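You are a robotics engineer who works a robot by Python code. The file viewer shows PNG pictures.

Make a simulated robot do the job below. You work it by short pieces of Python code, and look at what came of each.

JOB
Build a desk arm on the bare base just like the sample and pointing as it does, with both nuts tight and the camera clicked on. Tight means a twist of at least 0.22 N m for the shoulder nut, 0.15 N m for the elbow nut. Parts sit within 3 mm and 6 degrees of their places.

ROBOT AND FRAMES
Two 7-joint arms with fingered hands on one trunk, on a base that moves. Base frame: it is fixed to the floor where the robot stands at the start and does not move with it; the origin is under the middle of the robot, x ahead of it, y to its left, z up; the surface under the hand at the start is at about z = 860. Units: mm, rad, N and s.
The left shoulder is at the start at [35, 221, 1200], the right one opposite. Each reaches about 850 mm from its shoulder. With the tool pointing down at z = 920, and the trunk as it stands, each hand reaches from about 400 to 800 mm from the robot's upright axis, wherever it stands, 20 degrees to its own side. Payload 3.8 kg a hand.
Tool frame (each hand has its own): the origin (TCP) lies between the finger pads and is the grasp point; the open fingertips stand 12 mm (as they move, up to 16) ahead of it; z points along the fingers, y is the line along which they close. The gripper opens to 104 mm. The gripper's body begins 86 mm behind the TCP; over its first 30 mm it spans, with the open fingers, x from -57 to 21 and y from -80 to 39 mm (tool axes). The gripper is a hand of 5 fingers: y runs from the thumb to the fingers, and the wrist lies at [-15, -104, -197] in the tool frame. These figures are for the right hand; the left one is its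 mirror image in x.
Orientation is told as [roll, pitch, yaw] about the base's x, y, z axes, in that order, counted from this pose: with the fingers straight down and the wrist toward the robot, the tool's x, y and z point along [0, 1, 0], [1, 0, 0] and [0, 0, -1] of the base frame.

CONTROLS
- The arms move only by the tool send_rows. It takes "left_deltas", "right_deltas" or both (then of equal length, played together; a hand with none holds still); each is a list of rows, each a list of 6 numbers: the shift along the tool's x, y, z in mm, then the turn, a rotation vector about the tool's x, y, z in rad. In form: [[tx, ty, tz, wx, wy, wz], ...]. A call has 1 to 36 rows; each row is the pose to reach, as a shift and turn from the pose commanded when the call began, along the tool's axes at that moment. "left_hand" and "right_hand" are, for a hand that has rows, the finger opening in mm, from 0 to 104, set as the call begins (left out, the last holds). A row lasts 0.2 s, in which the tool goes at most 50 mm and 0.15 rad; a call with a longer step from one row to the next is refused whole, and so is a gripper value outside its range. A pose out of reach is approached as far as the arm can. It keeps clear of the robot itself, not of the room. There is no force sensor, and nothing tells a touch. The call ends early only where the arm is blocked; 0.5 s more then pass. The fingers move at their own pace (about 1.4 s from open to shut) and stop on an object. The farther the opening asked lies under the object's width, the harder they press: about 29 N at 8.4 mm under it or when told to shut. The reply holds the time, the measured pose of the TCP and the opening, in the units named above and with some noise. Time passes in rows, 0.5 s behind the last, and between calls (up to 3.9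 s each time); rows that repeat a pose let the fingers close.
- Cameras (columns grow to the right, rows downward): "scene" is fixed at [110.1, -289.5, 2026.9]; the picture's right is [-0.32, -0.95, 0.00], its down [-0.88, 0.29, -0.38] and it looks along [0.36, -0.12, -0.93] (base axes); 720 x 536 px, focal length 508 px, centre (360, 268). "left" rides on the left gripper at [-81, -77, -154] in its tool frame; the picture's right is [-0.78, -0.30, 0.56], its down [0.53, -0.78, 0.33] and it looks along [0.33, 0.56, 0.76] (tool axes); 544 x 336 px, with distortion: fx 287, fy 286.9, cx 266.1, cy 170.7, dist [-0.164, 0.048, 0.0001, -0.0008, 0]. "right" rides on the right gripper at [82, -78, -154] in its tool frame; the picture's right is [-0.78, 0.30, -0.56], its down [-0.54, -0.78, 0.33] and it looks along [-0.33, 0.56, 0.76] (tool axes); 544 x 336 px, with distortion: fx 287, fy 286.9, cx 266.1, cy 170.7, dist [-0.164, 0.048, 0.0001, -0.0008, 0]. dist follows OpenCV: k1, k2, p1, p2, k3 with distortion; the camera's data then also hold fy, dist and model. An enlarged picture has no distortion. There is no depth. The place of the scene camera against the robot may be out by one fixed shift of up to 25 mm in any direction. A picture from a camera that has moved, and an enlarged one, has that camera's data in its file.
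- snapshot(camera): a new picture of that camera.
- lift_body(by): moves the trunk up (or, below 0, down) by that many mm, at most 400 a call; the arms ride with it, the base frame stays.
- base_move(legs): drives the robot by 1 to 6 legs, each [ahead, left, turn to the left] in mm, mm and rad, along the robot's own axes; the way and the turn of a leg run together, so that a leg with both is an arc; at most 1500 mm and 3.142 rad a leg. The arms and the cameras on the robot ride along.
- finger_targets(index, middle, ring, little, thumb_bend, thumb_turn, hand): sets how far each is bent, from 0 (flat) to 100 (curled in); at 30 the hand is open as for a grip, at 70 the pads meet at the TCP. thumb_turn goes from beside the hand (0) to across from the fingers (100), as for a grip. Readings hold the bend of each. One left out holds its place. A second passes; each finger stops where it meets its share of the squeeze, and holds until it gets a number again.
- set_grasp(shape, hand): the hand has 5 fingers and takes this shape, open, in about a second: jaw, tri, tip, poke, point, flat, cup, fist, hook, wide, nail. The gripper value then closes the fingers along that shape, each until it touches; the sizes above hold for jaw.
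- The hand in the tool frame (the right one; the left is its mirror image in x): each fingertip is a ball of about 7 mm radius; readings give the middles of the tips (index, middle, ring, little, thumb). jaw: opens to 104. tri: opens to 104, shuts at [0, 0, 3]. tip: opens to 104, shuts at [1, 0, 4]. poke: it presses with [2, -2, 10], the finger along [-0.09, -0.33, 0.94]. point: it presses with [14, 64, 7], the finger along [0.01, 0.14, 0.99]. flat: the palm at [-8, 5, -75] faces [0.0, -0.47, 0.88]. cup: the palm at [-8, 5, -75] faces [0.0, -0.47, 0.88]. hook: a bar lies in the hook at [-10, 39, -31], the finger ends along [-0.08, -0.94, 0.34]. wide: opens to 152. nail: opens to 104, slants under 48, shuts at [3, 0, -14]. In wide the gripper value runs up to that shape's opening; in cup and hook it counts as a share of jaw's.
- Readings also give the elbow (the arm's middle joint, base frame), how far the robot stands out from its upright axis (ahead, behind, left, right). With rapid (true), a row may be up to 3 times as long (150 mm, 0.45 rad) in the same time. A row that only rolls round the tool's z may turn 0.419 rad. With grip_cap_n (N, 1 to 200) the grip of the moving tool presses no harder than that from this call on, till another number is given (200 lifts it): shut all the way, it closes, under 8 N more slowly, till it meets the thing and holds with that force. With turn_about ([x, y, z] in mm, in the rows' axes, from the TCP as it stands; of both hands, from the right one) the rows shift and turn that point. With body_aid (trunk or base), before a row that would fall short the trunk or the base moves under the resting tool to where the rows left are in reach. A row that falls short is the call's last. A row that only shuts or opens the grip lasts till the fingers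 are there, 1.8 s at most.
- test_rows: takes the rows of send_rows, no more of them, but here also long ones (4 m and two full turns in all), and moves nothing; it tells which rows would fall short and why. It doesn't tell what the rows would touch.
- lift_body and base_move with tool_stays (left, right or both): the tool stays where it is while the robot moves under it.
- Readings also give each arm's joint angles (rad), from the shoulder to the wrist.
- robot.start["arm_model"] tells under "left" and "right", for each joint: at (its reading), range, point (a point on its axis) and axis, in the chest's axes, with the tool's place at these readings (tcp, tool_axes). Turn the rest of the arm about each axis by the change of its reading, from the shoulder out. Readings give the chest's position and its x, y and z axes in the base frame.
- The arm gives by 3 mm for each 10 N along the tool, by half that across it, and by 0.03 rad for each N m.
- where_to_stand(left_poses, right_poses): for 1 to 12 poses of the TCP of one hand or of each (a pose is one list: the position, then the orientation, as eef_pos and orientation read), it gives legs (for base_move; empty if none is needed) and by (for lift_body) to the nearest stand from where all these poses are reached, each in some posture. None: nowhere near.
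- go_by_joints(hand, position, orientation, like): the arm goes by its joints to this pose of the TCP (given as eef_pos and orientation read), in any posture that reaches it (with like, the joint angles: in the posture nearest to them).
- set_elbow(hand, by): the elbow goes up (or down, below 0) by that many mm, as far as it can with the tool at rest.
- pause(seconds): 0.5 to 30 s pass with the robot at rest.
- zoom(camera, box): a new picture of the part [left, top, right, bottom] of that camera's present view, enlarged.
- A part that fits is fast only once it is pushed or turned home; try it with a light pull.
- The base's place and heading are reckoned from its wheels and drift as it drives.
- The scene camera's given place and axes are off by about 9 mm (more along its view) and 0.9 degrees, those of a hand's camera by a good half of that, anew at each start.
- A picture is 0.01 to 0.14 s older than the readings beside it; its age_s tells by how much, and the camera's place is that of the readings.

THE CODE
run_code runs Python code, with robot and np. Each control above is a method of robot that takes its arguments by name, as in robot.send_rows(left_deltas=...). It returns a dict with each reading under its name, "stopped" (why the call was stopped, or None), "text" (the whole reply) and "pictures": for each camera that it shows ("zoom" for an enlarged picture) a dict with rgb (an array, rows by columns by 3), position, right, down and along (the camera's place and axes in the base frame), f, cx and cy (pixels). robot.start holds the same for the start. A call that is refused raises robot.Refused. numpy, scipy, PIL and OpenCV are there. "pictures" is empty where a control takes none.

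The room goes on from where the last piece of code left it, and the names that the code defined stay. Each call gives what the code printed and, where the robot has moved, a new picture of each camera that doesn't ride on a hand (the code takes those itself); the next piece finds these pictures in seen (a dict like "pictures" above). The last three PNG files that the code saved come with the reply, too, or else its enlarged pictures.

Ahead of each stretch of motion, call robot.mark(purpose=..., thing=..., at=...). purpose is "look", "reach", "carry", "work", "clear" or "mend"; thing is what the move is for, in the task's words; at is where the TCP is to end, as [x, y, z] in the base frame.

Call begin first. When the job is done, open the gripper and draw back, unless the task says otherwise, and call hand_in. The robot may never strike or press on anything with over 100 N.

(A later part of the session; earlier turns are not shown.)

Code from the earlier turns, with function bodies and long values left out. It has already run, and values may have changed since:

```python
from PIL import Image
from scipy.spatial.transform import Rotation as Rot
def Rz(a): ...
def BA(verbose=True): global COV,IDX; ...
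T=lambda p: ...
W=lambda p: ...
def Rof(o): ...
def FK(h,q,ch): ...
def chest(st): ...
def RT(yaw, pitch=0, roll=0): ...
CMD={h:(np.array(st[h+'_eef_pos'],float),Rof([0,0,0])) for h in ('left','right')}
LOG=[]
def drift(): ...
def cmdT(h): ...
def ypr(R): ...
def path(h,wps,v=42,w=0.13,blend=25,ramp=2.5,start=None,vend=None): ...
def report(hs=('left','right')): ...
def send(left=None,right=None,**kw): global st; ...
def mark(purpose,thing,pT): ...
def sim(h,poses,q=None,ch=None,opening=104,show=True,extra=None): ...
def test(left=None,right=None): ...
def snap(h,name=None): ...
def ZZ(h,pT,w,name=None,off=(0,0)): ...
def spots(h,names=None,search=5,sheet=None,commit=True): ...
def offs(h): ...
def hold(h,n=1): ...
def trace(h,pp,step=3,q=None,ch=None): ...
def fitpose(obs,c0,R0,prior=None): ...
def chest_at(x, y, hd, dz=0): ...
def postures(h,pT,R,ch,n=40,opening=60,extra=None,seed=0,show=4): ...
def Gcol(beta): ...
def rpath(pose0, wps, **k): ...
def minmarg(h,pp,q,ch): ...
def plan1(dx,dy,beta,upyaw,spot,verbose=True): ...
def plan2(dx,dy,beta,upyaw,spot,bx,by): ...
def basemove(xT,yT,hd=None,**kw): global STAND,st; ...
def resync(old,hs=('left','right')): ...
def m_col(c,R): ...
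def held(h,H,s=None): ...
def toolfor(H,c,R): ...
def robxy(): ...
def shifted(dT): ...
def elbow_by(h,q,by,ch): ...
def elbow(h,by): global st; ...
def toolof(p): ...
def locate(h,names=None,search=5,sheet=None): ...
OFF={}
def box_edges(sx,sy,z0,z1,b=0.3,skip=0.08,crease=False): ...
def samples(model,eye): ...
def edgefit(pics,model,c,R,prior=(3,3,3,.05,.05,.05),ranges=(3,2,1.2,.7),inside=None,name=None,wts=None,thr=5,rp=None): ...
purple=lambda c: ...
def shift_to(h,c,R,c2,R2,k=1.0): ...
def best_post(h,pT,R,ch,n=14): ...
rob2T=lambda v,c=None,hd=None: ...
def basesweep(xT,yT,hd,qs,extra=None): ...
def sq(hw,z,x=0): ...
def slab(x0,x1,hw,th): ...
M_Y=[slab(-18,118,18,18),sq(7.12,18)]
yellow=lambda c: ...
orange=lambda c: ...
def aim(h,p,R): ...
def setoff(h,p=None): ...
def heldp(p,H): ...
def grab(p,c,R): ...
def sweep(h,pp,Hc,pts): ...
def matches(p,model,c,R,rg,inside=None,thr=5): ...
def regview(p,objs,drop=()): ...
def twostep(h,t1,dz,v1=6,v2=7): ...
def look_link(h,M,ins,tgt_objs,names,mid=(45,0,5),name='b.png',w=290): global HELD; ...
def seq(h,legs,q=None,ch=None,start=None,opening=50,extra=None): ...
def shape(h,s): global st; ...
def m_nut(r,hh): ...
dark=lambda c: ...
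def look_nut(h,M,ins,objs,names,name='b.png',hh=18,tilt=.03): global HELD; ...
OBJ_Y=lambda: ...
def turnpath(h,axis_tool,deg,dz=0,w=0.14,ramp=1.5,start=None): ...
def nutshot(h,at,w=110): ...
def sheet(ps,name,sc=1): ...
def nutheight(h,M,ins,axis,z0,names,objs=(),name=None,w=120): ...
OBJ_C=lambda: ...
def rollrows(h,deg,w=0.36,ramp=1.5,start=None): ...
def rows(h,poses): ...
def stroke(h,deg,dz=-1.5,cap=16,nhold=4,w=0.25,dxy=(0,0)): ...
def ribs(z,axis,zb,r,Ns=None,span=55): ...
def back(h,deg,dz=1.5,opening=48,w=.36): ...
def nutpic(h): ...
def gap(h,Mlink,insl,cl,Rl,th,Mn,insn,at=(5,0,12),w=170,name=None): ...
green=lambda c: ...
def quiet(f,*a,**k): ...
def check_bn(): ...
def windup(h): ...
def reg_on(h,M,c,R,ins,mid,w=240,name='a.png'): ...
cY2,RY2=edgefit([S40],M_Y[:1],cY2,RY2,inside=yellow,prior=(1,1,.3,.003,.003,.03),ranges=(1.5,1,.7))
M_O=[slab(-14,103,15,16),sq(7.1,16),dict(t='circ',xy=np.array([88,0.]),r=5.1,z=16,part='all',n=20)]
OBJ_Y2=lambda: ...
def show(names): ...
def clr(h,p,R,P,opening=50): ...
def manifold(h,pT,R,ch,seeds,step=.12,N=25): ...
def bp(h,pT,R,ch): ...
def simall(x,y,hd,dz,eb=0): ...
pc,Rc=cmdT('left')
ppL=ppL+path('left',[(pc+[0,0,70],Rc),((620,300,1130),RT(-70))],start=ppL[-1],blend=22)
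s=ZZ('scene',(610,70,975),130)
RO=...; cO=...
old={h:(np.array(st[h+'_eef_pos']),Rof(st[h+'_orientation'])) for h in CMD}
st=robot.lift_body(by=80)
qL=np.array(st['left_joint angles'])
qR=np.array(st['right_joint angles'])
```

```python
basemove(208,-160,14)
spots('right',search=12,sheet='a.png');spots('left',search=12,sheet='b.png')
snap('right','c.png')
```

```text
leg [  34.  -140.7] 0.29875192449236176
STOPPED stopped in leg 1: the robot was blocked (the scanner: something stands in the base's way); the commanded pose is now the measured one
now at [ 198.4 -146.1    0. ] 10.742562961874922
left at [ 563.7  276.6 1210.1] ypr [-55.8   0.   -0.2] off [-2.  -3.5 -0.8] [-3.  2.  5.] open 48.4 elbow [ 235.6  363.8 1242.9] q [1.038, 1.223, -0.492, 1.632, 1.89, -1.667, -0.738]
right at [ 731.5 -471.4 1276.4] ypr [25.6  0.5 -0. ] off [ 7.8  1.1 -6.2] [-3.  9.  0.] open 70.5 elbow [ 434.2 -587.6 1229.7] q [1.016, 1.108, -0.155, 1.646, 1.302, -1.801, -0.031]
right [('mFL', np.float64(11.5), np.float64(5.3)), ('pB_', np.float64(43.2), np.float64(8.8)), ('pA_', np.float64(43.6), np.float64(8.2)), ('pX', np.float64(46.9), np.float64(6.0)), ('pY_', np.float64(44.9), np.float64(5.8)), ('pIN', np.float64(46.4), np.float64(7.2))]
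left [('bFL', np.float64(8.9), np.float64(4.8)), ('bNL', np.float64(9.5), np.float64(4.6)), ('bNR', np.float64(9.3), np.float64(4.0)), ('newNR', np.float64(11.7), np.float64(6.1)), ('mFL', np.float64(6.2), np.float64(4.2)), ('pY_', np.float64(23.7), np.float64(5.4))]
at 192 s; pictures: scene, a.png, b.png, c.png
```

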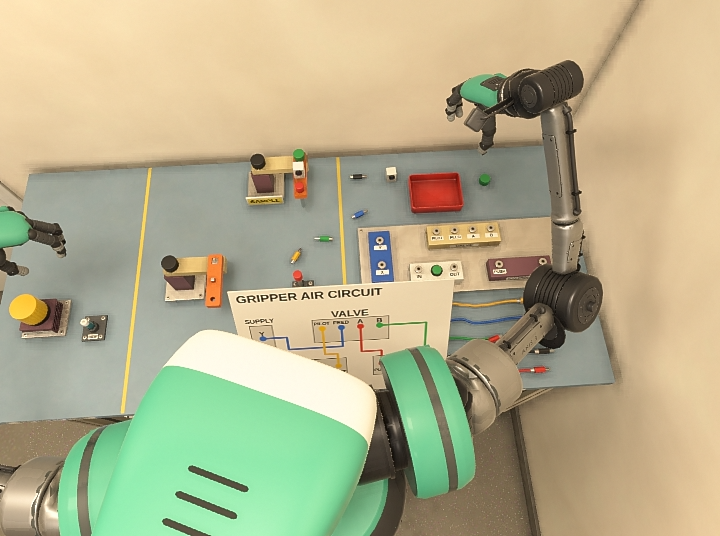

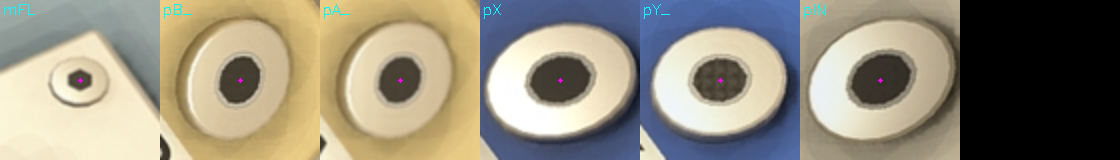

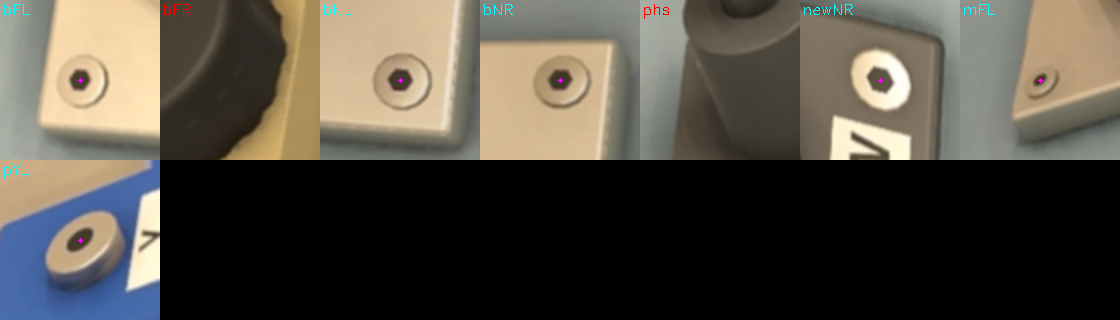

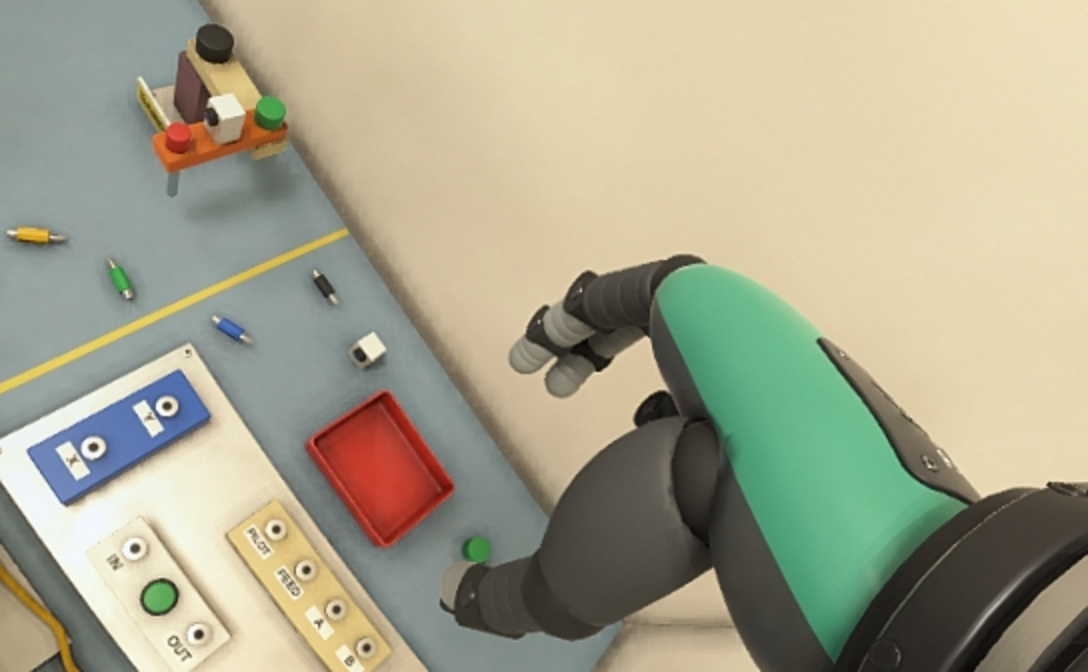

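```python
for h in CMD: CMD[h]=(np.array(st[h+'_eef_pos'],float),Rof(st[h+'_orientation']))
BA();print(robxy());print(st['text'][:400])
setoff('right');setoff('left')
def simall2(eb=0):
    ch=chest(st);Q,t=drift();q=np.array(st['right_joint angles'])
    if eb: q=elbow_by('right',q,eb,ch)
    p,R,P,_=FK('right',q,ch);print('start',T(Q@p+t),ypr(Q@R),'elbow',T(Q@P[3]+t))
    legs=[('hover',[((880,-605,960),RT(0))]),('nut',[((887.5,-610.3,875),RT(0))]),
      ('carry',[((887.5,-610.3,960),RT(0)),((790,-400,1150),RT(15)),((720,-120,1150),RT(22)),((650,46,1080),RT(22))]),('set',[((644,46,1000),RT(22))]),
      ('tocam',[((650,46,1100),RT(22)),((730,-120,1150),RT(18)),((860,-350,1050),RT(0)),((907,-367,960),RT(0))]),('cam',[((907,-367,886),RT(0))]),
      ('carry',[((907,-367,960),RT(0)),((830,-330,1110),RT(0)),((720,-120,1130),RT(0)),((620,60,1070),RT(0))]),('set',[((597,46,1050),RT(0)),((597,46,1008),RT(0))])]
    seq('right',legs,q=q,ch=ch,start=(p,R),opening=45)
for eb in (50,70,85): print(eb);simall2(eb)
```

```text
rms 0.41 bad []
('c', 'scene') [ 1.8 10.  21.7  0.  -0.   0. ] +- [1.3 1.6 0.7 0.  0.  0. ]
('c', 'left') [ 1.1 -1.2 -6.5  0.   0.  -0. ] +- [0.4 0.3 0.3 0.  0.  0. ]
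('c', 'right') [ 7.3 -3.1 -4.   0.  -0.  -0. ] +- [0.4 0.4 0.4 0.  0.  0. ]
('s', 1) [ 1.5 -1.3  0. ] +- [0.6 0.6 0. ]
('s', 2) [-2.9 -2.4  0. ] +- [0.6 0.9 0. ]
('s', 3) [-2.2 -0.8 -0. ] +- [0.5 0.6 0. ]
('s', 4) [-1.7 -2.   0. ] +- [0.8 0.9 0. ]
(array([ 199.4, -147.2,    0. ]), np.float64(11.238234497220974))
time_s: 192.2
left_eef_pos: [619.5, 115.2, 1210.1]
left_orientation: [-0.003, 0.0, -1.246]
left_gripper_width: 48.4
left_shape: tri
left_bend: [51.0, 51.0, 95.0, 96.0, 52.0, 100.0]
left_fingertips: [[-9.6, 31.3, 4.5], [9.6, 31.5, 3.5], [25.4, -6.4, -55.7], [36.3, -8.5, -62.5], [0.3, -32.1, 2.3]]
left_joint angles: [1.038, 1.223, -0.492, 1.632, 1.89, -1.667, -0.738]
left_elbow: [325.1, 286.6, 1242.
tool [ 734.  -467.4 1277.1] [26.1  0.5 -0. ] reading [ 735.5 -467.4 1276.4] [26.1  0.5  0. ]
tool [ 560.9  276.7 1210.5] [-55.3   0.   -0.2] reading [ 560.6  279.  1210.1] [-55.2  -0.   -0.2]
50
start [ 735.9 -467.2 1277.9] [26.2  0.4  0. ] elbow [ 400.6 -616.9 1280.9]
hover miss 0 marg (0.46, 6) {'wallB': (59, 'finger')} elbow [ 454. -565. 1200.] [0.99, 1.04, -0.9, 0.85, 1.34, -0.83, -0.11]
nut miss 0 marg (0.28, 4) {'sign': (4, 'elbow'), 'wallB': (51, 'finger')} elbow [ 497. -499. 1176.] [1.04, 0.75, -0.84, 0.31, 1.46, -0.69, -0.51]
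carry miss 0 marg (0.38, 4) {'sign': (2, 'elbow'), 'wallB': (51, 'finger')} elbow [ 543. -327. 1201.] [1.3, 0.18, -1.27, 1.67, 0.68, -1.58, 1.14]
set miss 0 marg (0.44, 6) {'sign': (-34, 'elbow')} elbow [ 531. -334. 1167.] [1.18, 0.2, -1.38, 1.66, 0.57, -1.46, 1.2]
tocam miss 0 marg (0.39, 6) {'sign': (-30, 'elbow'), 'wallB': (32, 'finger')} elbow [ 497. -503. 1182.] [1.08, 0.78, -1.06, 1.13, 0.86, -0.96, 0.57]
cam miss 0 marg (0.94, 4) {'sign': (-20, 'elbow'), 'wallB': (32, 'finger')} elbow [ 498. -482. 1157.] [1.0, 0.7, -1.09, 0.97, 0.83, -0.8, 0.56]
carry miss 0 marg (0.16, 6) {'sign': (-16, 'elbow'), 'wallB': (32, 'finger')} elbow [ 531. -276. 1197.] [1.29, 0.0, -1.32, 1.59, 0.58, -1.85, 1.53]
set miss 0 marg (0.15, 6) {'sign': (-37, 'elbow')} elbow [ 524. -294. 1165.] [1.18, 0.06, -1.42, 1.68, 0.51, -1.8, 1.62]
70
start [ 735.9 -467.2 1277.9] [26.2  0.4  0. ] elbow [ 388.6 -622.2 1300.1]
hover miss 0 marg (0.54, 6) {'wallB': (59, 'finger')} elbow [ 458. -570. 1227.] [1.22, 1.09, -1.36, 0.85, 1.58, -0.72, -0.1]
nut miss 0 marg (0.28, 4) {'sign': (9, 'elbow'), 'wallB': (51, 'finger')} elbow [ 499. -501. 1182.] [1.11, 0.78, -1.24, 0.31, 1.81, -0.64, -0.52]
carry miss 0 marg (0.38, 4) {'sign': (24, 'elbow'), 'wallB': (51, 'finger')} elbow [ 554. -336. 1264.] [1.54, 0.22, -1.52, 1.67, 0.9, -1.42, 1.3]
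set miss 0 marg (0.59, 6) {'sign': (29, 'wrist')} elbow [ 550. -335. 1228.] [1.43, 0.22, -1.63, 1.66, 0.76, -1.33, 1.37]
tocam miss 0 marg (0.56, 6) {'sign': (34, 'elbow'), 'wallB': (32, 'finger')} elbow [ 506. -510. 1222.] [1.32, 0.84, -1.48, 1.13, 1.05, -0.84, 0.68]
cam miss 0 marg (0.94, 4) {'sign': (7, 'elbow'), 'wallB': (32, 'finger')} elbow [ 510. -487. 1193.] [1.21, 0.74, -1.51, 0.97, 1.03, -0.69, 0.69]
carry miss 0 marg (0.31, 6) {'sign': (11, 'elbow'), 'wallB': (32, 'finger')} elbow [ 545. -283. 1260.] [1.53, 0.04, -1.54, 1.59, 0.86, -1.7, 1.7]
set miss 0 marg (0.3, 6) {'sign': (18, 'palm')} elbow [ 544. -293. 1231.] [1.44, 0.07, -1.64, 1.68, 0.77, -1.67, 1.81]
85
start [ 735.9 -467.2 1277.9] [26.2  0.4  0. ] elbow [ 379.6 -624.8 1315.8]
hover miss 0 marg (0.59, 6) {'wallB': (59, 'finger')} elbow [ 465. -568. 1254.] [1.48, 1.09, -1.84, 0.85, 1.86, -0.61, -0.12]
nut miss 0 marg (0.28, 4) {'sign': (13, 'elbow'), 'wallB': (51, 'finger')} elbow [ 501. -501. 1188.] [1.19, 0.79, -1.63, 0.31, 2.18, -0.59, -0.55]
carry miss 0 marg (0.38, 4) {'sign': (30, 'elbow'), 'wallB': (51, 'finger')} elbow [ 546. -328. 1348.] [1.86, 0.19, -1.84, 1.67, 1.14, -1.18, 1.45]
set miss 0 marg (0.55, 2) {'sign': (29, 'wrist')} elbow [ 551. -316. 1311.] [1.74, 0.15, -1.95, 1.66, 0.99, -1.11, 1.57]
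tocam miss 0 marg (0.55, 2) {'sign': (37, 'wrist'), 'wallB': (32, 'finger')} elbow [ 518. -502. 1270.] [1.61, 0.8, -1.99, 1.13, 1.28, -0.67, 0.79]
cam miss 0 marg (0.56, 3) {'sign': (39, 'elbow'), 'wallB': (32, 'finger')} elbow [ 526. -478. 1234.] [1.46, 0.71, -2.0, 0.97, 1.27, -0.53, 0.81]
carry miss 0 marg (0.4, 2) {'sign': (44, 'elbow'), 'wallB': (32, 'finger')} elbow [ 536. -274. 1345.] [1.85, 0.0, -1.84, 1.59, 1.18, -1.45, 1.85]
set miss 0 marg (0.4, 2) {'sign': (18, 'palm')} elbow [ 540. -274. 1321.] [1.77, -0.0, -1.93, 1.68, 1.08, -1.42, 1.99]
at 192 s; pictures: none, as the robot has not moved
```

```python
def chest_to(x,y,hd):
    c,h0=robxy();ch=chest(st);Q,t=drift();D=Rz(np.radians(hd-h0));pT=(T(Q@ch[0]+t)-c)@D.T+[x,y,0]
    return Q.T@(W(pT)-t),D@ch[1]
def simall3(x,y,hd,eb=0,yn=0):
    ch=chest_to(x,y,hd);Q,t=drift();q=np.array(st['right_joint angles'])
    if eb: q=elbow_by('right',q,eb,ch)
    p,R,P,_=FK('right',q,ch);print('start',T(Q@p+t),ypr(Q@R),'elbow',T(Q@P[3]+t))
    legs=[('hover',[((880,-605,960),RT(yn))]),('nut',[((887.5,-610.3,875),RT(yn))]),
      ('carry',[((887.5,-610.3,960),RT(yn)),((800,-480,1150),RT(15)),((720,-120,1150),RT(22)),((650,46,1080),RT(22))]),('set',[((644,46,1000),RT(22))]),
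      ('tocam',[((650,46,1100),RT(22)),((730,-120,1150),RT(18)),((860,-350,1050),RT(0)),((907,-367,960),RT(0))]),('cam',[((907,-367,886),RT(0))]),
      ('carry',[((907,-367,960),RT(0)),((830,-330,1110),RT(0)),((720,-120,1130),RT(0)),((620,60,1070),RT(0))]),('set',[((597,46,1050),RT(0)),((597,46,1008),RT(0))])]
    seq('right',legs,q=q,ch=ch,start=(p,R),opening=45)
for a in [(197,-195,11.2,80),(192,-190,16,80),(199.4,-147.2,11.2,85,-15)]: print(a);simall3(*a)
print(robot.start.keys())
```

```text
(197, -195, 11.2, 80)
start [ 733.3 -515.3 1277.9] [26.1  0.4  0. ] elbow [ 380.1 -671.9 1310. ]
hover miss 0 marg (0.57, 6) {'wallB': (59, 'finger')} elbow [ 459. -619. 1248.] [1.41, 1.1, -1.69, 1.0, 1.57, -0.64, 0.14]
nut miss 0 marg (0.64, 4) {'wallB': (51, 'finger')} elbow [ 484. -577. 1201.] [1.21, 0.91, -1.62, 0.67, 1.79, -0.51, -0.12]
carry miss 0 marg (0.45, 2) {'wallB': (51, 'finger')} elbow [ 543. -334. 1308.] [1.71, 0.05, -1.69, 1.48, 1.05, -1.28, 1.36]
set miss 0 marg (0.43, 2) {'sign': (29, 'wrist')} elbow [ 542. -328. 1271.] [1.59, 0.03, -1.8, 1.46, 0.93, -1.19, 1.45]
tocam miss 0 marg (0.43, 2) {'sign': (37, 'wrist'), 'wallB': (32, 'finger')} elbow [ 523. -531. 1247.] [1.48, 0.73, -1.76, 1.12, 1.13, -0.79, 0.84]
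cam miss 0 marg (0.78, 3) {'sign': (34, 'elbow'), 'wallB': (32, 'finger')} elbow [ 527. -506. 1213.] [1.35, 0.64, -1.79, 0.95, 1.1, -0.65, 0.86]
carry miss 0 marg (0.26, 2) {'sign': (40, 'elbow'), 'wallB': (32, 'finger')} elbow [ 525. -282. 1304.] [1.69, -0.14, -1.7, 1.37, 1.05, -1.54, 1.74]
set miss 0 marg (0.27, 2) {'sign': (18, 'palm')} elbow [ 528. -288. 1277.] [1.61, -0.12, -1.8, 1.47, 0.97, -1.51, 1.87]
(192, -190, 16, 80)
start [ 753.2 -464.3 1277.9] [30.9  0.4  0. ] elbow [ 414.4 -649.9 1310. ]
hover miss 0 marg (0.57, 6) {'wallB': (59, 'finger')} elbow [ 461. -618. 1255.] [1.42, 1.24, -1.73, 1.06, 1.59, -0.62, 0.14]
nut miss 0 marg (0.72, 4) {'wallB': (51, 'finger')} elbow [ 488. -581. 1211.] [1.2, 1.05, -1.68, 0.76, 1.85, -0.47, -0.1]
carry miss 0 marg (0.57, 4) {'wallB': (51, 'finger')} elbow [ 558. -335. 1306.] [1.7, 0.17, -1.69, 1.56, 1.03, -1.32, 1.39]
set miss 0 marg (0.55, 2) {'sign': (29, 'wrist')} elbow [ 557. -328. 1269.] [1.58, 0.15, -1.79, 1.54, 0.9, -1.23, 1.48]
tocam miss 0 marg (0.55, 2) {'sign': (37, 'wrist'), 'wallB': (32, 'finger')} elbow [ 527. -536. 1251.] [1.48, 0.88, -1.77, 1.2, 1.1, -0.79, 0.87]
cam miss 0 marg (0.77, 3) {'sign': (44, 'elbow'), 'wallB': (32, 'finger')} elbow [ 533. -514. 1219.] [1.35, 0.79, -1.79, 1.05, 1.06, -0.64, 0.92]
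carry miss 0 marg (0.38, 2) {'sign': (49, 'elbow'), 'wallB': (32, 'finger')} elbow [ 542. -281. 1301.] [1.68, -0.02, -1.69, 1.45, 1.03, -1.58, 1.77]
set miss 0 marg (0.39, 2) {'sign': (18, 'palm')} elbow [ 545. -287. 1274.] [1.6, 0.0, -1.78, 1.55, 0.95, -1.55, 1.9]
(199.4, -147.2, 11.2, 85, -15)
start [ 735.7 -467.5 1277.9] [26.1  0.4  0. ] elbow [ 379.3 -624.9 1315.8]
hover miss 0 marg (0.59, 6) {'wallB': (58, 'finger')} elbow [ 463. -571. 1260.] [1.53, 1.1, -1.9, 0.96, 1.49, -0.63, 0.47]
nut miss 0 marg (0.56, 4) {'sign': (46, 'elbow'), 'wallB': (50, 'finger')} elbow [ 491. -526. 1207.] [1.27, 0.89, -1.82, 0.6, 1.74, -0.48, 0.22]
carry miss 0 marg (0.58, 4) {'sign': (54, 'elbow'), 'wallB': (50, 'finger')} elbow [ 549. -331. 1336.] [1.81, 0.2, -1.79, 1.67, 1.11, -1.22, 1.43]
set miss 0 marg (0.56, 2) {'sign': (29, 'wrist')} elbow [ 552. -320. 1299.] [1.7, 0.16, -1.9, 1.66, 0.95, -1.14, 1.54]
tocam miss 0 marg (0.57, 2) {'sign': (37, 'wrist'), 'wallB': (32, 'finger')} elbow [ 516. -504. 1264.] [1.57, 0.81, -1.92, 1.13, 1.25, -0.7, 0.77]
cam miss 0 marg (0.63, 3) {'sign': (34, 'elbow'), 'wallB': (32, 'finger')} elbow [ 524. -480. 1228.] [1.42, 0.72, -1.94, 0.97, 1.24, -0.56, 0.79]
carry miss 0 marg (0.41, 2) {'sign': (40, 'elbow'), 'wallB': (32, 'finger')} elbow [ 539. -277. 1334.] [1.81, 0.01, -1.8, 1.59, 1.14, -1.49, 1.83]
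set miss 0 marg (0.42, 2) {'sign': (18, 'palm')} elbow [ 543. -278. 1308.] [1.73, 0.01, -1.89, 1.68, 1.04, -1.46, 1.97]
dict_keys(['stopped', 'text', 'time_s', 'left_eef_pos', 'left_orientation', 'left_gripper_width', 'left_shape', 'left_bend', 'left_fingertips', 'left_joint angles', 'left_elbow', 'right_eef_pos', 'right_orientation', 'right_gripper_width', 'right_shape', 'right_bend', 'right_fingertips', 'right_joint angles', 'right_elbow', 'trunk travel left (down, up)', 'robot x, y, heading', 'stands out', 'chest position', 'chest axes', 'pictures', 'arm_model'])
at 192 s; pictures: none, as the robot has not moved
```

```python
mark('reach','green elbow nut',(887.5,-610.3,875))
elbow('right',80)
GN=np.array([887.5,-610.3,860.7])
pp=path('right',[aim('right',GN+[-8,3,150],RT(-15)),aim('right',GN+[0,0,55],RT(-20))],blend=25)
q,b,w=sim('right',pp,opening=52)
pp2=path('right',[aim('right',GN+[0,0,13],RT(-20))],start=pp[-1],v=10);sim('right',pp2,q=q,opening=52);test(right=pp+pp2)
```

```text
right at [ 735.6 -467.6 1276.5] ypr [26.1  0.3  0. ] off [ 0.1 -0.2  0.1] [ 1. -2.  0.] open 70.5 elbow [ 383.2 -619.9 1304.9] q [1.845, 1.415, -1.269, 1.644, 1.658, -1.47, -0.002]
right 13 rows; miss 0.0 {'sign': (74, 'elbow', 12), 'wallR': (120, 'elbow', 2), 'wallB': (46, 'finger', 12)} elbow [ 477.  -549.8 1219.7] q [1.28, 1.0, -1.61, 0.79, 1.35, -0.63, 0.52]
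right 7 rows; miss 0.0 {'sign': (40, 'elbow', 6), 'wallR': (152, 'palm', 6), 'wallB': (46, 'finger', 0)} elbow [ 487.8 -527.5 1196.1] q [1.19, 0.9, -1.59, 0.62, 1.43, -0.55, 0.43]
every row is in reach
at 194 s; pictures: scene
```

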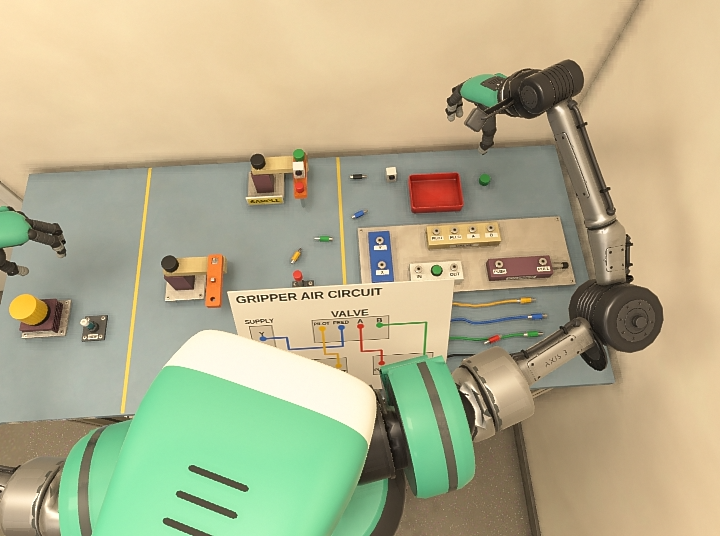

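```python
S_gn=ZZ('scene',GN+[0,0,8],120);S_cam2=ZZ('scene',(907,-367,877),120)
M_GN=m_nut(13.5,16)
send(right=pp,right_hand=52)
print(np.round(q,2))
p=locate('right',search=4,sheet='c.png');Image.fromarray(p['rgb']).resize((1088,672)).save('b.png')
z=ZZ('right',GN+[0,0,8],130)
cN,RN=edgefit([z,S_gn],M_GN,GN,np.eye(3),inside=green,prior=(3,3,.4,.002,.002,1e-4),name='a.png')
edgefit([z],M_GN,GN,np.eye(3),inside=green,prior=(3,3,.1,.002,.002,1e-4));
```

```text
right at [ 890.7 -610.9  915.3] ypr [-20.    0.1   0.3] off [ 1.6 -0.5  0.3] [ 4. -0. -1.] open 51.3 elbow [ 473.3 -546.8 1218. ] q [1.251, 0.988, -1.566, 0.757, 1.349, -0.632, 0.49]
[ 1.3  1.  -1.6  0.8  1.4 -0.6  0.5]
right []
edgefit [54, 54] inl 102 rms 0.22 sd [0.16, 0.14, 0.28, 0.11, 0.11, 0.01]
  at [887.37, -610.6, 860.39] ypr [-0.0, -0.0, 0.0]
edgefit [54] inl 54 rms 0.17 sd [0.11, 0.14, 0.1, 0.11, 0.11, 0.01]
  at [887.66, -610.54, 860.71] ypr [0.0, 0.0, 0.0]
at 198 s; pictures: scene, b.png, a.png
```

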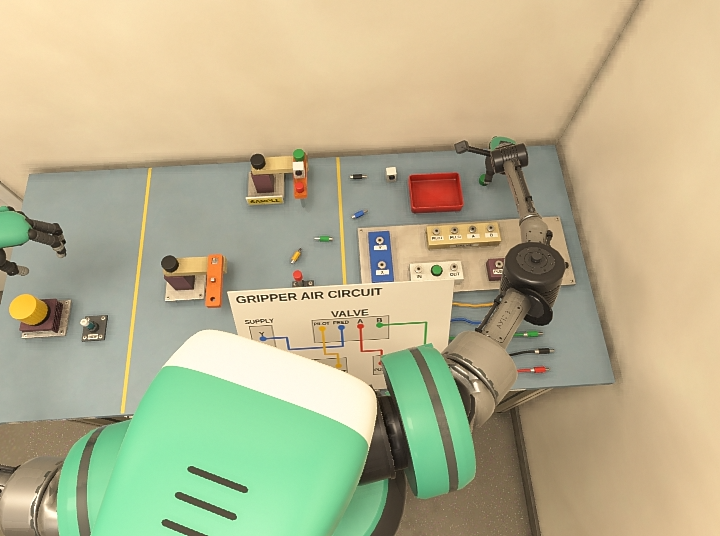

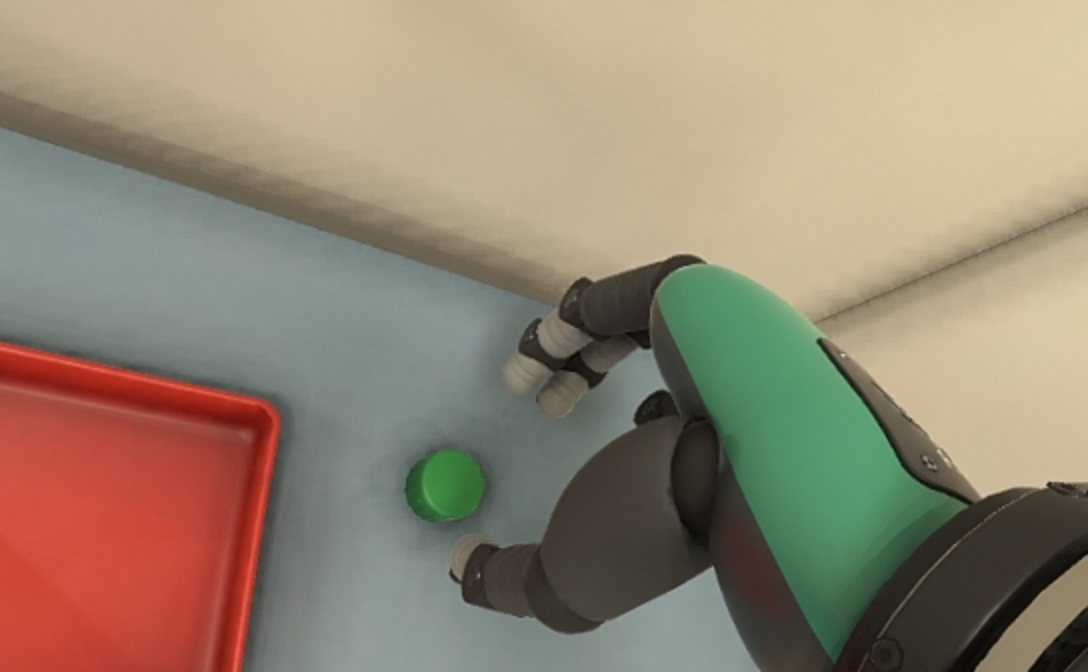

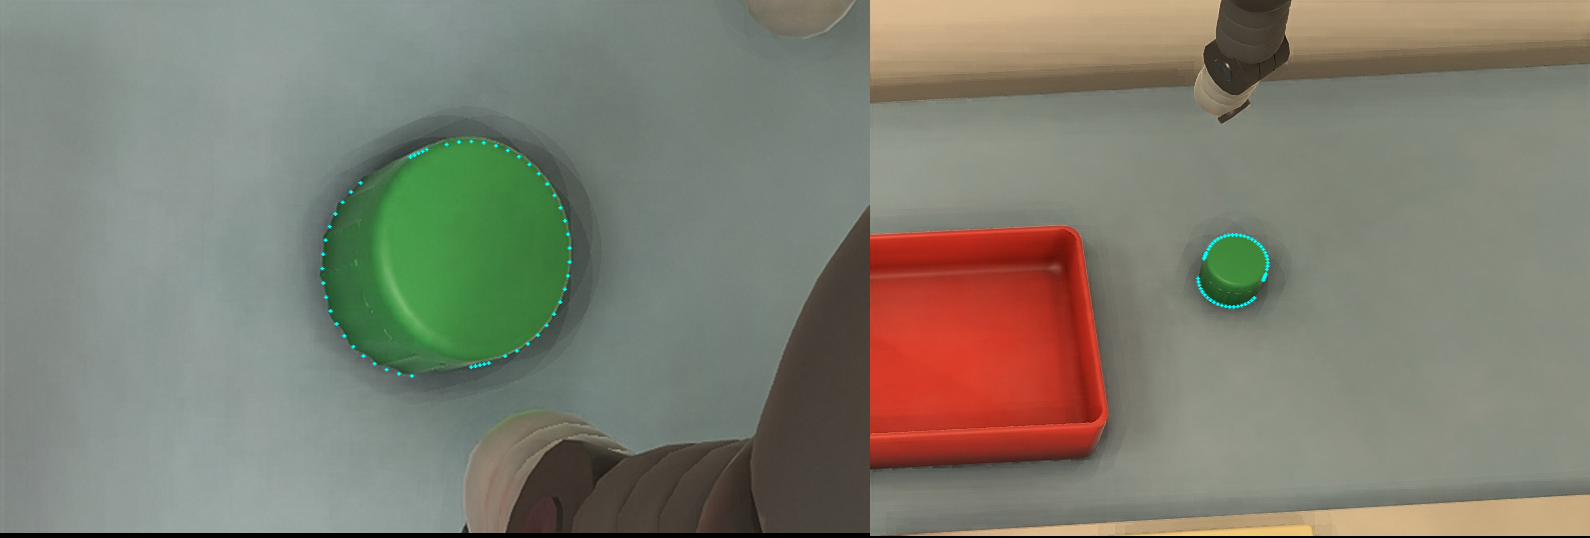

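```python
setoff('right',z)
Rg=RT(-20);yv=T(Rg[:,1]);GN=np.array([887.6,-610.55,860.7])
t1=aim('right',GN+yv*1.0+[0,0,13.3],Rg)
pp=path('right',[t1],v=11,ramp=1.5)
q,b,w=sim('right',pp,opening=52);assert b['sign'][0]>20
send(right=pp)
z=ZZ('right',GN+[0,0,8],130);setoff('right',z)
c,R=edgefit([z],M_GN,GN,np.eye(3),inside=green,prior=(3,3,2,.002,.002,1e-4),name='a.png');print('nut in tool',grab(z,c,R)[0],st['right_fingertips'])
```

```text
tool [ 889.1 -612.2  916. ] [-20.    0.    0.3] reading [ 890.7 -610.9  915.3] [-20.    0.1   0.3]
right 6 rows; miss 0.0 {'sign': (39, 'elbow', 5), 'wallR': (152, 'palm', 0), 'wallB': (46, 'finger', 0)} elbow [ 487.3 -525.4 1195.9] q [1.17, 0.89, -1.56, 0.61, 1.4, -0.55, 0.44]
right at [ 888.8 -610.1  874.1] ypr [-20.   -0.2  -0.1] off [ 0.3 -1.1  1.1] [ 1. -3. -1.] open 51.3 elbow [ 484.1 -526.2 1194.8] q [1.164, 0.887, -1.536, 0.606, 1.389, -0.557, 0.431]
tool [ 888.6 -608.6  874.2] [-20.1  -0.1  -0.1] reading [ 888.8 -610.1  874.1] [-20.   -0.2  -0.1]
edgefit [53] inl 53 rms 0.14 sd [0.22, 0.49, 0.79, 0.11, 0.11, 0.01]
  at [887.12, -609.25, 861.67] ypr [-0.0, 0.0, -0.0]
nut in tool [-1.1 -1.1 12.5] [[8.6, 32.6, 3.6], [-8.7, 32.4, 4.3], [-25.3, -6.5, -55.1], [-35.6, -8.3, -62.6], [0.2, -34.2, 3.0]]
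at 200 s; pictures: scene, a.png
```

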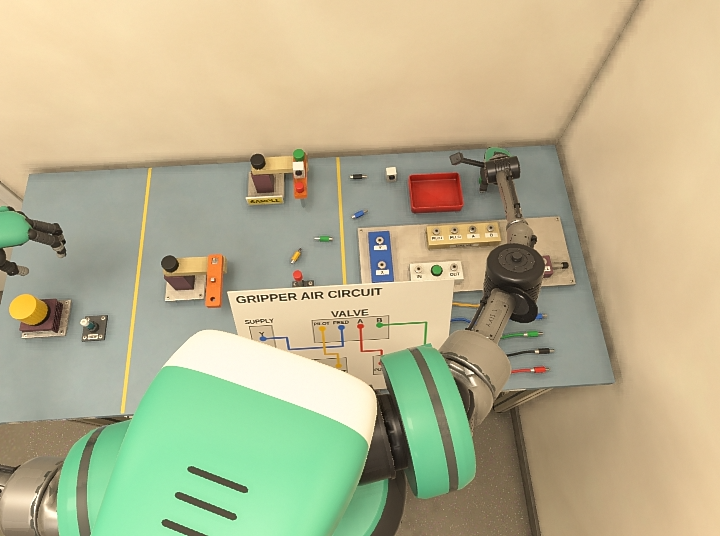

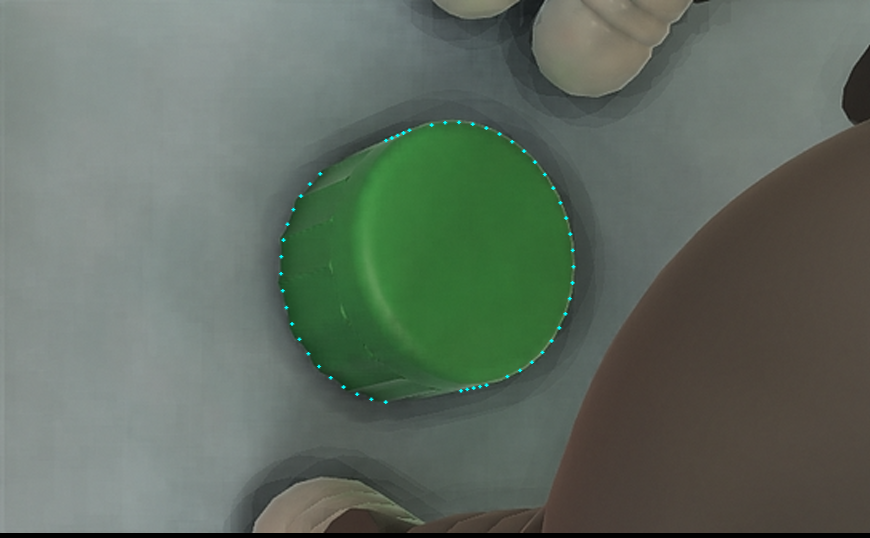

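```python
send(right=hold('right',1),right_hand=0,grip_cap_n=14);print(st['right_fingertips'])
pc,Rc=cmdT('right')
mark('carry','green elbow nut',(644,46,1000))
send(right=path('right',[(pc+[0,0,27],Rc)],v=9,ramp=1.5));print(st['right_fingertips'])
z=ZZ('right',GN+[0,0,35],130)
c,R=edgefit([z],M_GN,GN+[0,0,27],np.eye(3),inside=green,prior=(3,3,2,.04,.04,1e-4),name='a.png');HELD=grab(z,c,R);print('nut in tool',HELD)
```

```text
right at [ 888.8 -610.   874. ] ypr [-20.   -0.2  -0.1] off [ 0.3 -1.   1. ] [ 1. -3. -1.] open 20.4 elbow [ 484.1 -526.2 1194.8] q [1.164, 0.887, -1.538, 0.606, 1.389, -0.557, 0.431]
[[8.7, 14.5, 3.9], [-9.1, 14.8, 3.2], [-25.0, -7.3, -58.4], [-35.8, -7.6, -63.9], [0.3, -18.4, 3.8]]
right at [ 890.1 -611.   899.4] ypr [-20.   -0.2  -0.1] off [ 1.6 -1.9 -0.6] [ 1. -3. -1.] open 17.8 elbow [ 480.8 -539.8 1212.7] q [1.251, 0.958, -1.625, 0.721, 1.377, -0.593, 0.503]
[[8.7, 14.5, 3.9], [-8.4, 15.3, 4.1], [-25.2, -5.2, -65.0], [-36.9, -4.3, -70.6], [0.0, -19.0, 2.8]]
edgefit [47] inl 45 rms 0.13 sd [0.44, 0.57, 0.84, 1.95, 1.73, 0.01]
  at [888.49, -609.75, 887.45] ypr [-0.0, 0.56, -0.2]
nut in tool (array([-1. , -0.3, 11.8]), array([[ 0.3,  0.9,  0. ],
       [ 0.9, -0.3,  0. ],
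       [ 0. , -0. , -1. ]]))
at 203 s; pictures: scene, a.png
```

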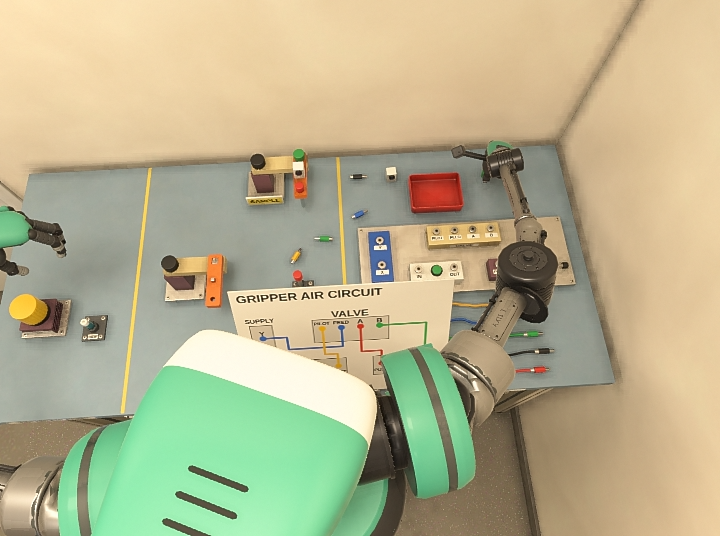

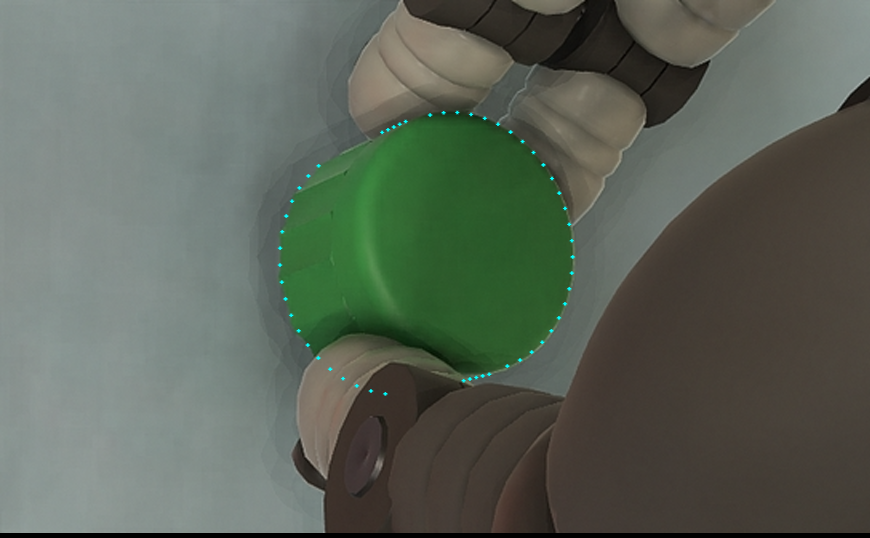

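```python
EX={'sample':(np.array([860,-142]),62,1020),'samp2':(np.array([901,-60]),60,1010),'pen':(np.array([608,-132]),14,970)}
OFF['right']=(np.array([0.,0,0.5]),np.eye(3))
pc,Rc=cmdT('right')
YN=26
wp=[(pc+[-10,0,80],RT(-18)),((810,-500,1110),RT(5)),((730,-150,1120),RT(24)),((650,40,1085),RT(YN)),((644.5,46.5,1030),RT(YN))]
pp=path('right',wp,blend=30)
q,b,w=sim('right',pp,opening=30,extra=EX);trace('right',pp,3)
pp2=path('right',[((644.5,46.5,998),RT(YN))],start=pp[-1],v=8);sim('right',pp2,q=q,opening=45);test(right=pp+pp2[-1:])
```

```text
right 24 rows; miss 0.0 {'sign': (57, 'palm', 23), 'wallR': (128, 'elbow', 7), 'wallB': (56, 'finger', 0), 'sample': (96, 'finger', 15), 'samp2': (141, 'finger', 17), 'pen': (144, 'finger', 18)} elbow [ 553.  -340.2 1261.8] q [1.54, 0.24, -1.66, 1.68, 0.88, -1.27, 1.32]
0 [ 887.4 -609.   908.6] [ 477.7 -545.8 1218.8] [1.27, 0.98, -1.63, 0.76, 1.36, -0.61, 0.51] 0
3 [ 865.3 -587.7 1003.6] [ 436.9 -592.1 1261. ] [1.45, 1.22, -1.62, 1.16, 1.29, -0.8, 0.52] 0
6 [ 819.9 -513.7 1089.8] [ 398.2 -617.5 1281.2] [1.59, 1.38, -1.55, 1.54, 1.33, -0.98, 0.4] 0
9 [ 788.  -403.9 1112.7] [ 409.5 -611.2 1285.5] [1.63, 1.34, -1.53, 1.79, 1.28, -1.07, 0.54] 0
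12 [ 760.4 -283.2 1116.2] [ 453.7 -579.2 1288.8] [1.65, 1.15, -1.53, 1.91, 1.19, -1.14, 0.75] 0
15 [ 731.8 -163.  1118.3] [ 507.  -517.3 1293.7] [1.66, 0.87, -1.54, 1.91, 1.13, -1.21, 0.91] 0
18 [ 687.5  -49.1 1101.4] [ 544.7 -431.6 1292.3] [1.64, 0.55, -1.57, 1.85, 1.03, -1.28, 1.14] 0
21 [ 648.7   39.8 1058.8] [ 554. -348. 1275.] [1.59, 0.26, -1.63, 1.7, 0.93, -1.3, 1.29] 0
23 [ 644.5   46.5 1030. ] [ 553.  -340.2 1261.8] [1.54, 0.24, -1.66, 1.68, 0.88, -1.27, 1.32] 0
right 7 rows; miss 0.0 {'sign': (29, 'wrist', 6), 'wallR': (407, 'elbow', 0), 'wallB': (293, 'palm', 0)} elbow [ 551.5 -337.9 1246.9] q [1.5, 0.23, -1.71, 1.66, 0.82, -1.22, 1.35]
every row is in reach
at 203 s; pictures: scene
```

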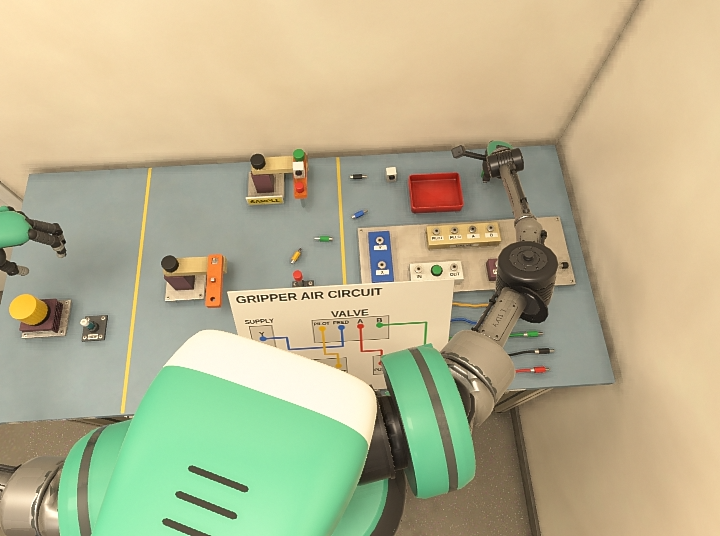

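```python
send(right=pp);print(np.round(q,2),st['right_fingertips'])
snap('right','a.png');snap('left','b.png')
spots('right',search=4,sheet='c.png')
```

```text
right at [ 644.    46.6 1031.2] ypr [26.   0.2  0. ] off [-0.5  0.1  1.2] [-1.  3.  0.] open 17.9 elbow [ 555.2 -343.6 1261.9] q [1.548, 0.241, -1.658, 1.691, 0.881, -1.274, 1.325]
[ 1.5  0.2 -1.7  1.7  0.9 -1.3  1.3] [[8.9, 13.7, 3.7], [-9.7, 14.0, 4.7], [-25.2, -5.2, -65.0], [-36.9, -4.3, -70.6], [0.9, -18.8, 2.3]]
right [('bNL', np.float64(11.8), np.float64(0.5)), ('bNR', np.float64(11.5), np.float64(0.3))]
at 208 s; pictures: scene, a.png, b.png, c.png
```

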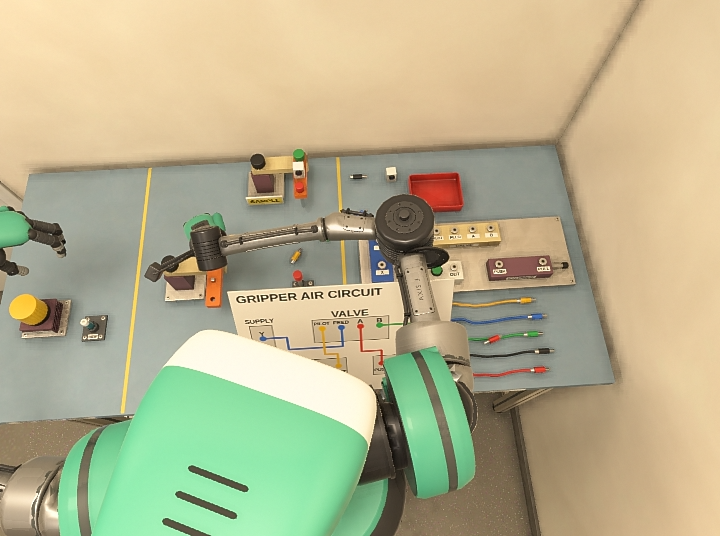

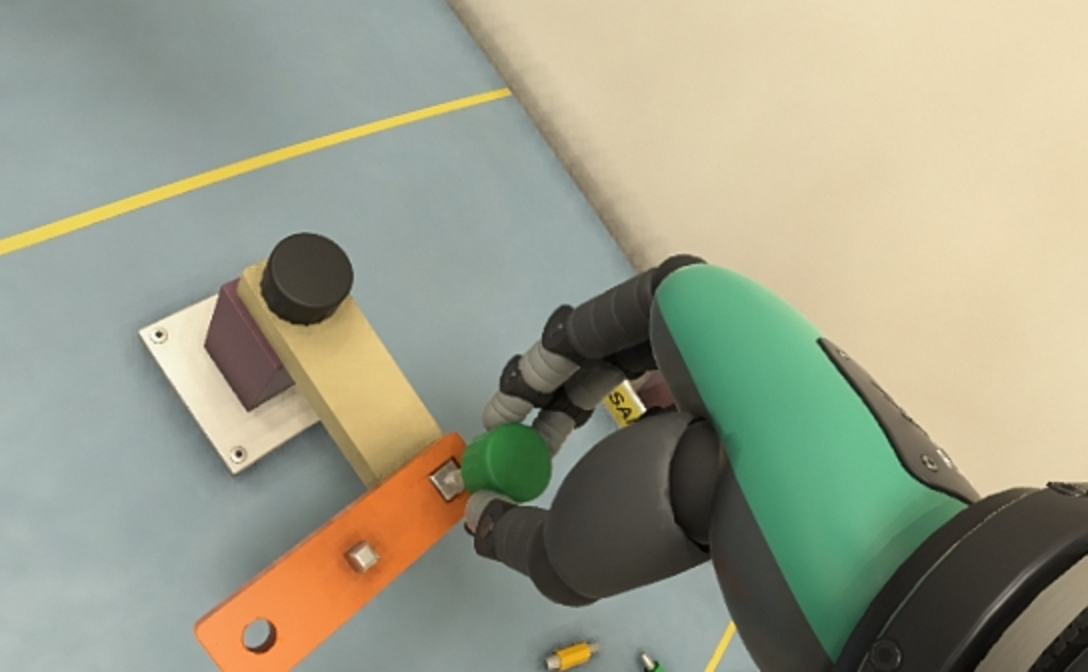

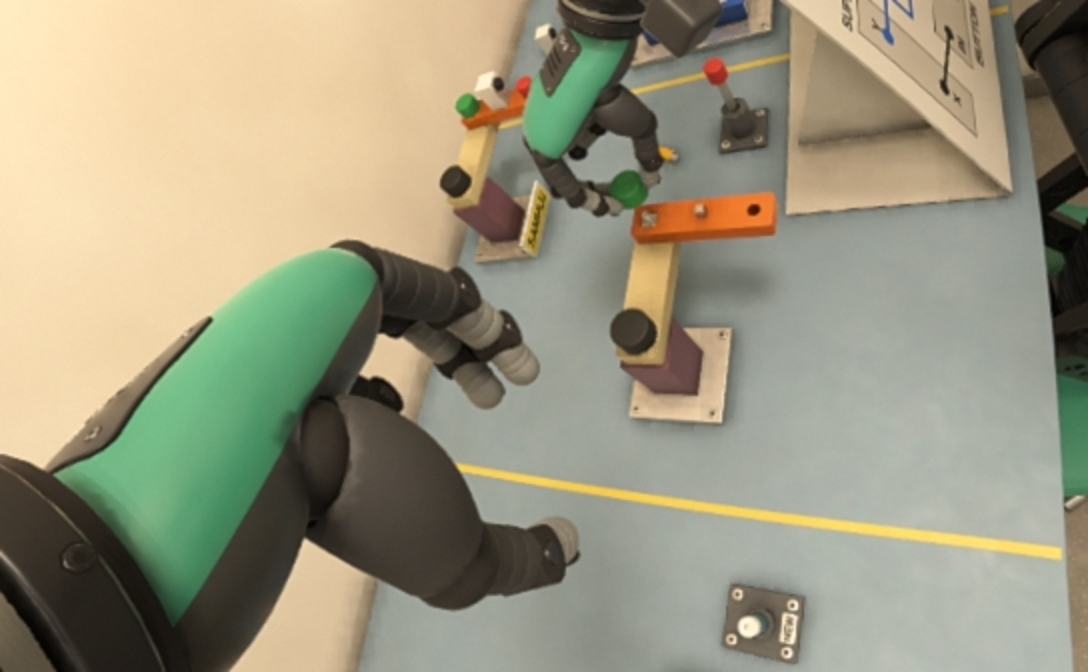

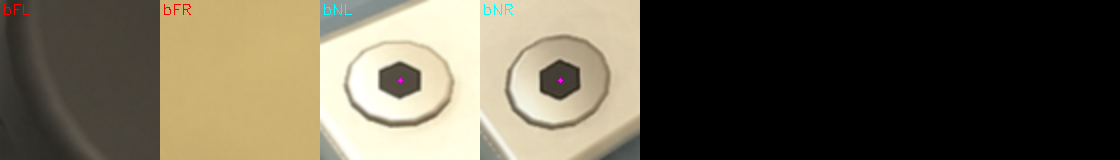

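```python
pl=locate('left',['bFL','bNL','bNR','newNR','phs','mFL','pY_'],search=3,sheet='c.png')
regview(pl,[(ZZ('left',cY2+RY2@[50,0,10],160),M_Y[:1],cY2,RY2,lambda c:yellow(c) and not orange(c))])
pr=locate('right',['bNL','bNR'],search=3)
regview(pr,[(ZZ('right',cY2+RY2@[50,0,10],260),M_Y[:1],cY2,RY2,lambda c:yellow(c) and not orange(c))])
zl=ZZ('left',(600,46,980),110);zr=ZZ('right',(600,46,980),220)
cO2,RO2=edgefit([zl,zr],M_O,cO,RO,inside=orange,prior=(2,2,.5,.01,.01,.05),name='a.png')
edgefit([zl,zr,s],M_O,cO,RO,inside=orange,prior=(2,2,.5,.01,.01,.05))
c,R=heldp(pr,HELD);R=Rot.align_vectors([R[:,2]],[[0,0,1]])[0].as_matrix()
nl=ZZ('left',c+[0,0,-8],90);nr=ZZ('right',c+[0,0,0],130)
c,R=edgefit([nl,nr],M_GN,c,R,inside=green,prior=(3,3,2,.05,.05,1e-4),name='b.png');print(grab(pr,c,R)[0])
```

```text
left [('bFL', np.float64(8.9), np.float64(1.3)), ('bNL', np.float64(9.7), np.float64(1.3)), ('bNR', np.float64(9.4), np.float64(1.3)), ('newNR', np.float64(11.6), np.float64(1.0))]
view fix [-0.5  0.  -0.3] [ 0.4  1.3 -1.2] res 0.3 tool [ 560.9  277.  1210.5] [-55.3   0.   -0.2] off [ 0.4 -2.   0.4]
view fix [-0.63, 0.34, -0.72] [-0.5  0.8 -1.4] n [96] spots 0.3 tool [ 560.7  277.3 1210.1] [-55.3  -0.1  -0.2] off [ 0.2 -1.7  0. ]
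right [('bNL', np.float64(11.7), np.float64(0.5)), ('bNR', np.float64(11.5), np.float64(0.3))]
view fix [0.1 0.1 0.4] [ 0.5 -0.2 -0.3] res 0.6 tool [ 643.3   45.2 1031.1] [25.9  0.1  0.1] off [-1.2 -1.3  1.1]
view fix [-0.04, 1.78, 1.67] [-7.6 -0.4 -0.5] n [64] spots 0.7 tool [ 642.7   46.4 1032.6] [25.9  0.2 -0.4] off [-1.8 -0.1  2.6]
edgefit [170, 126] inl 249 rms 0.18 sd [0.09, 0.13, 0.2, 0.3, 0.2, 0.1]
  at [644.41, 46.25, 969.18] ypr [179.54, 1.06, 0.06]
edgefit [170, 131, 162] inl 340 rms 0.18 sd [0.07, 0.09, 0.13, 0.3, 0.13, 0.07]
  at [644.68, 45.81, 968.63] ypr [179.7, 1.47, 0.12]
edgefit [50, 44] inl 90 rms 0.15 sd [0.36, 0.3, 0.33, 1.38, 1.76, 0.01]
  at [642.49, 45.37, 1021.4] ypr [-0.01, -0.12, -1.36]
[-0.7 -0.6 11.2]
at 208 s; pictures: c.png, a.png, b.png
```

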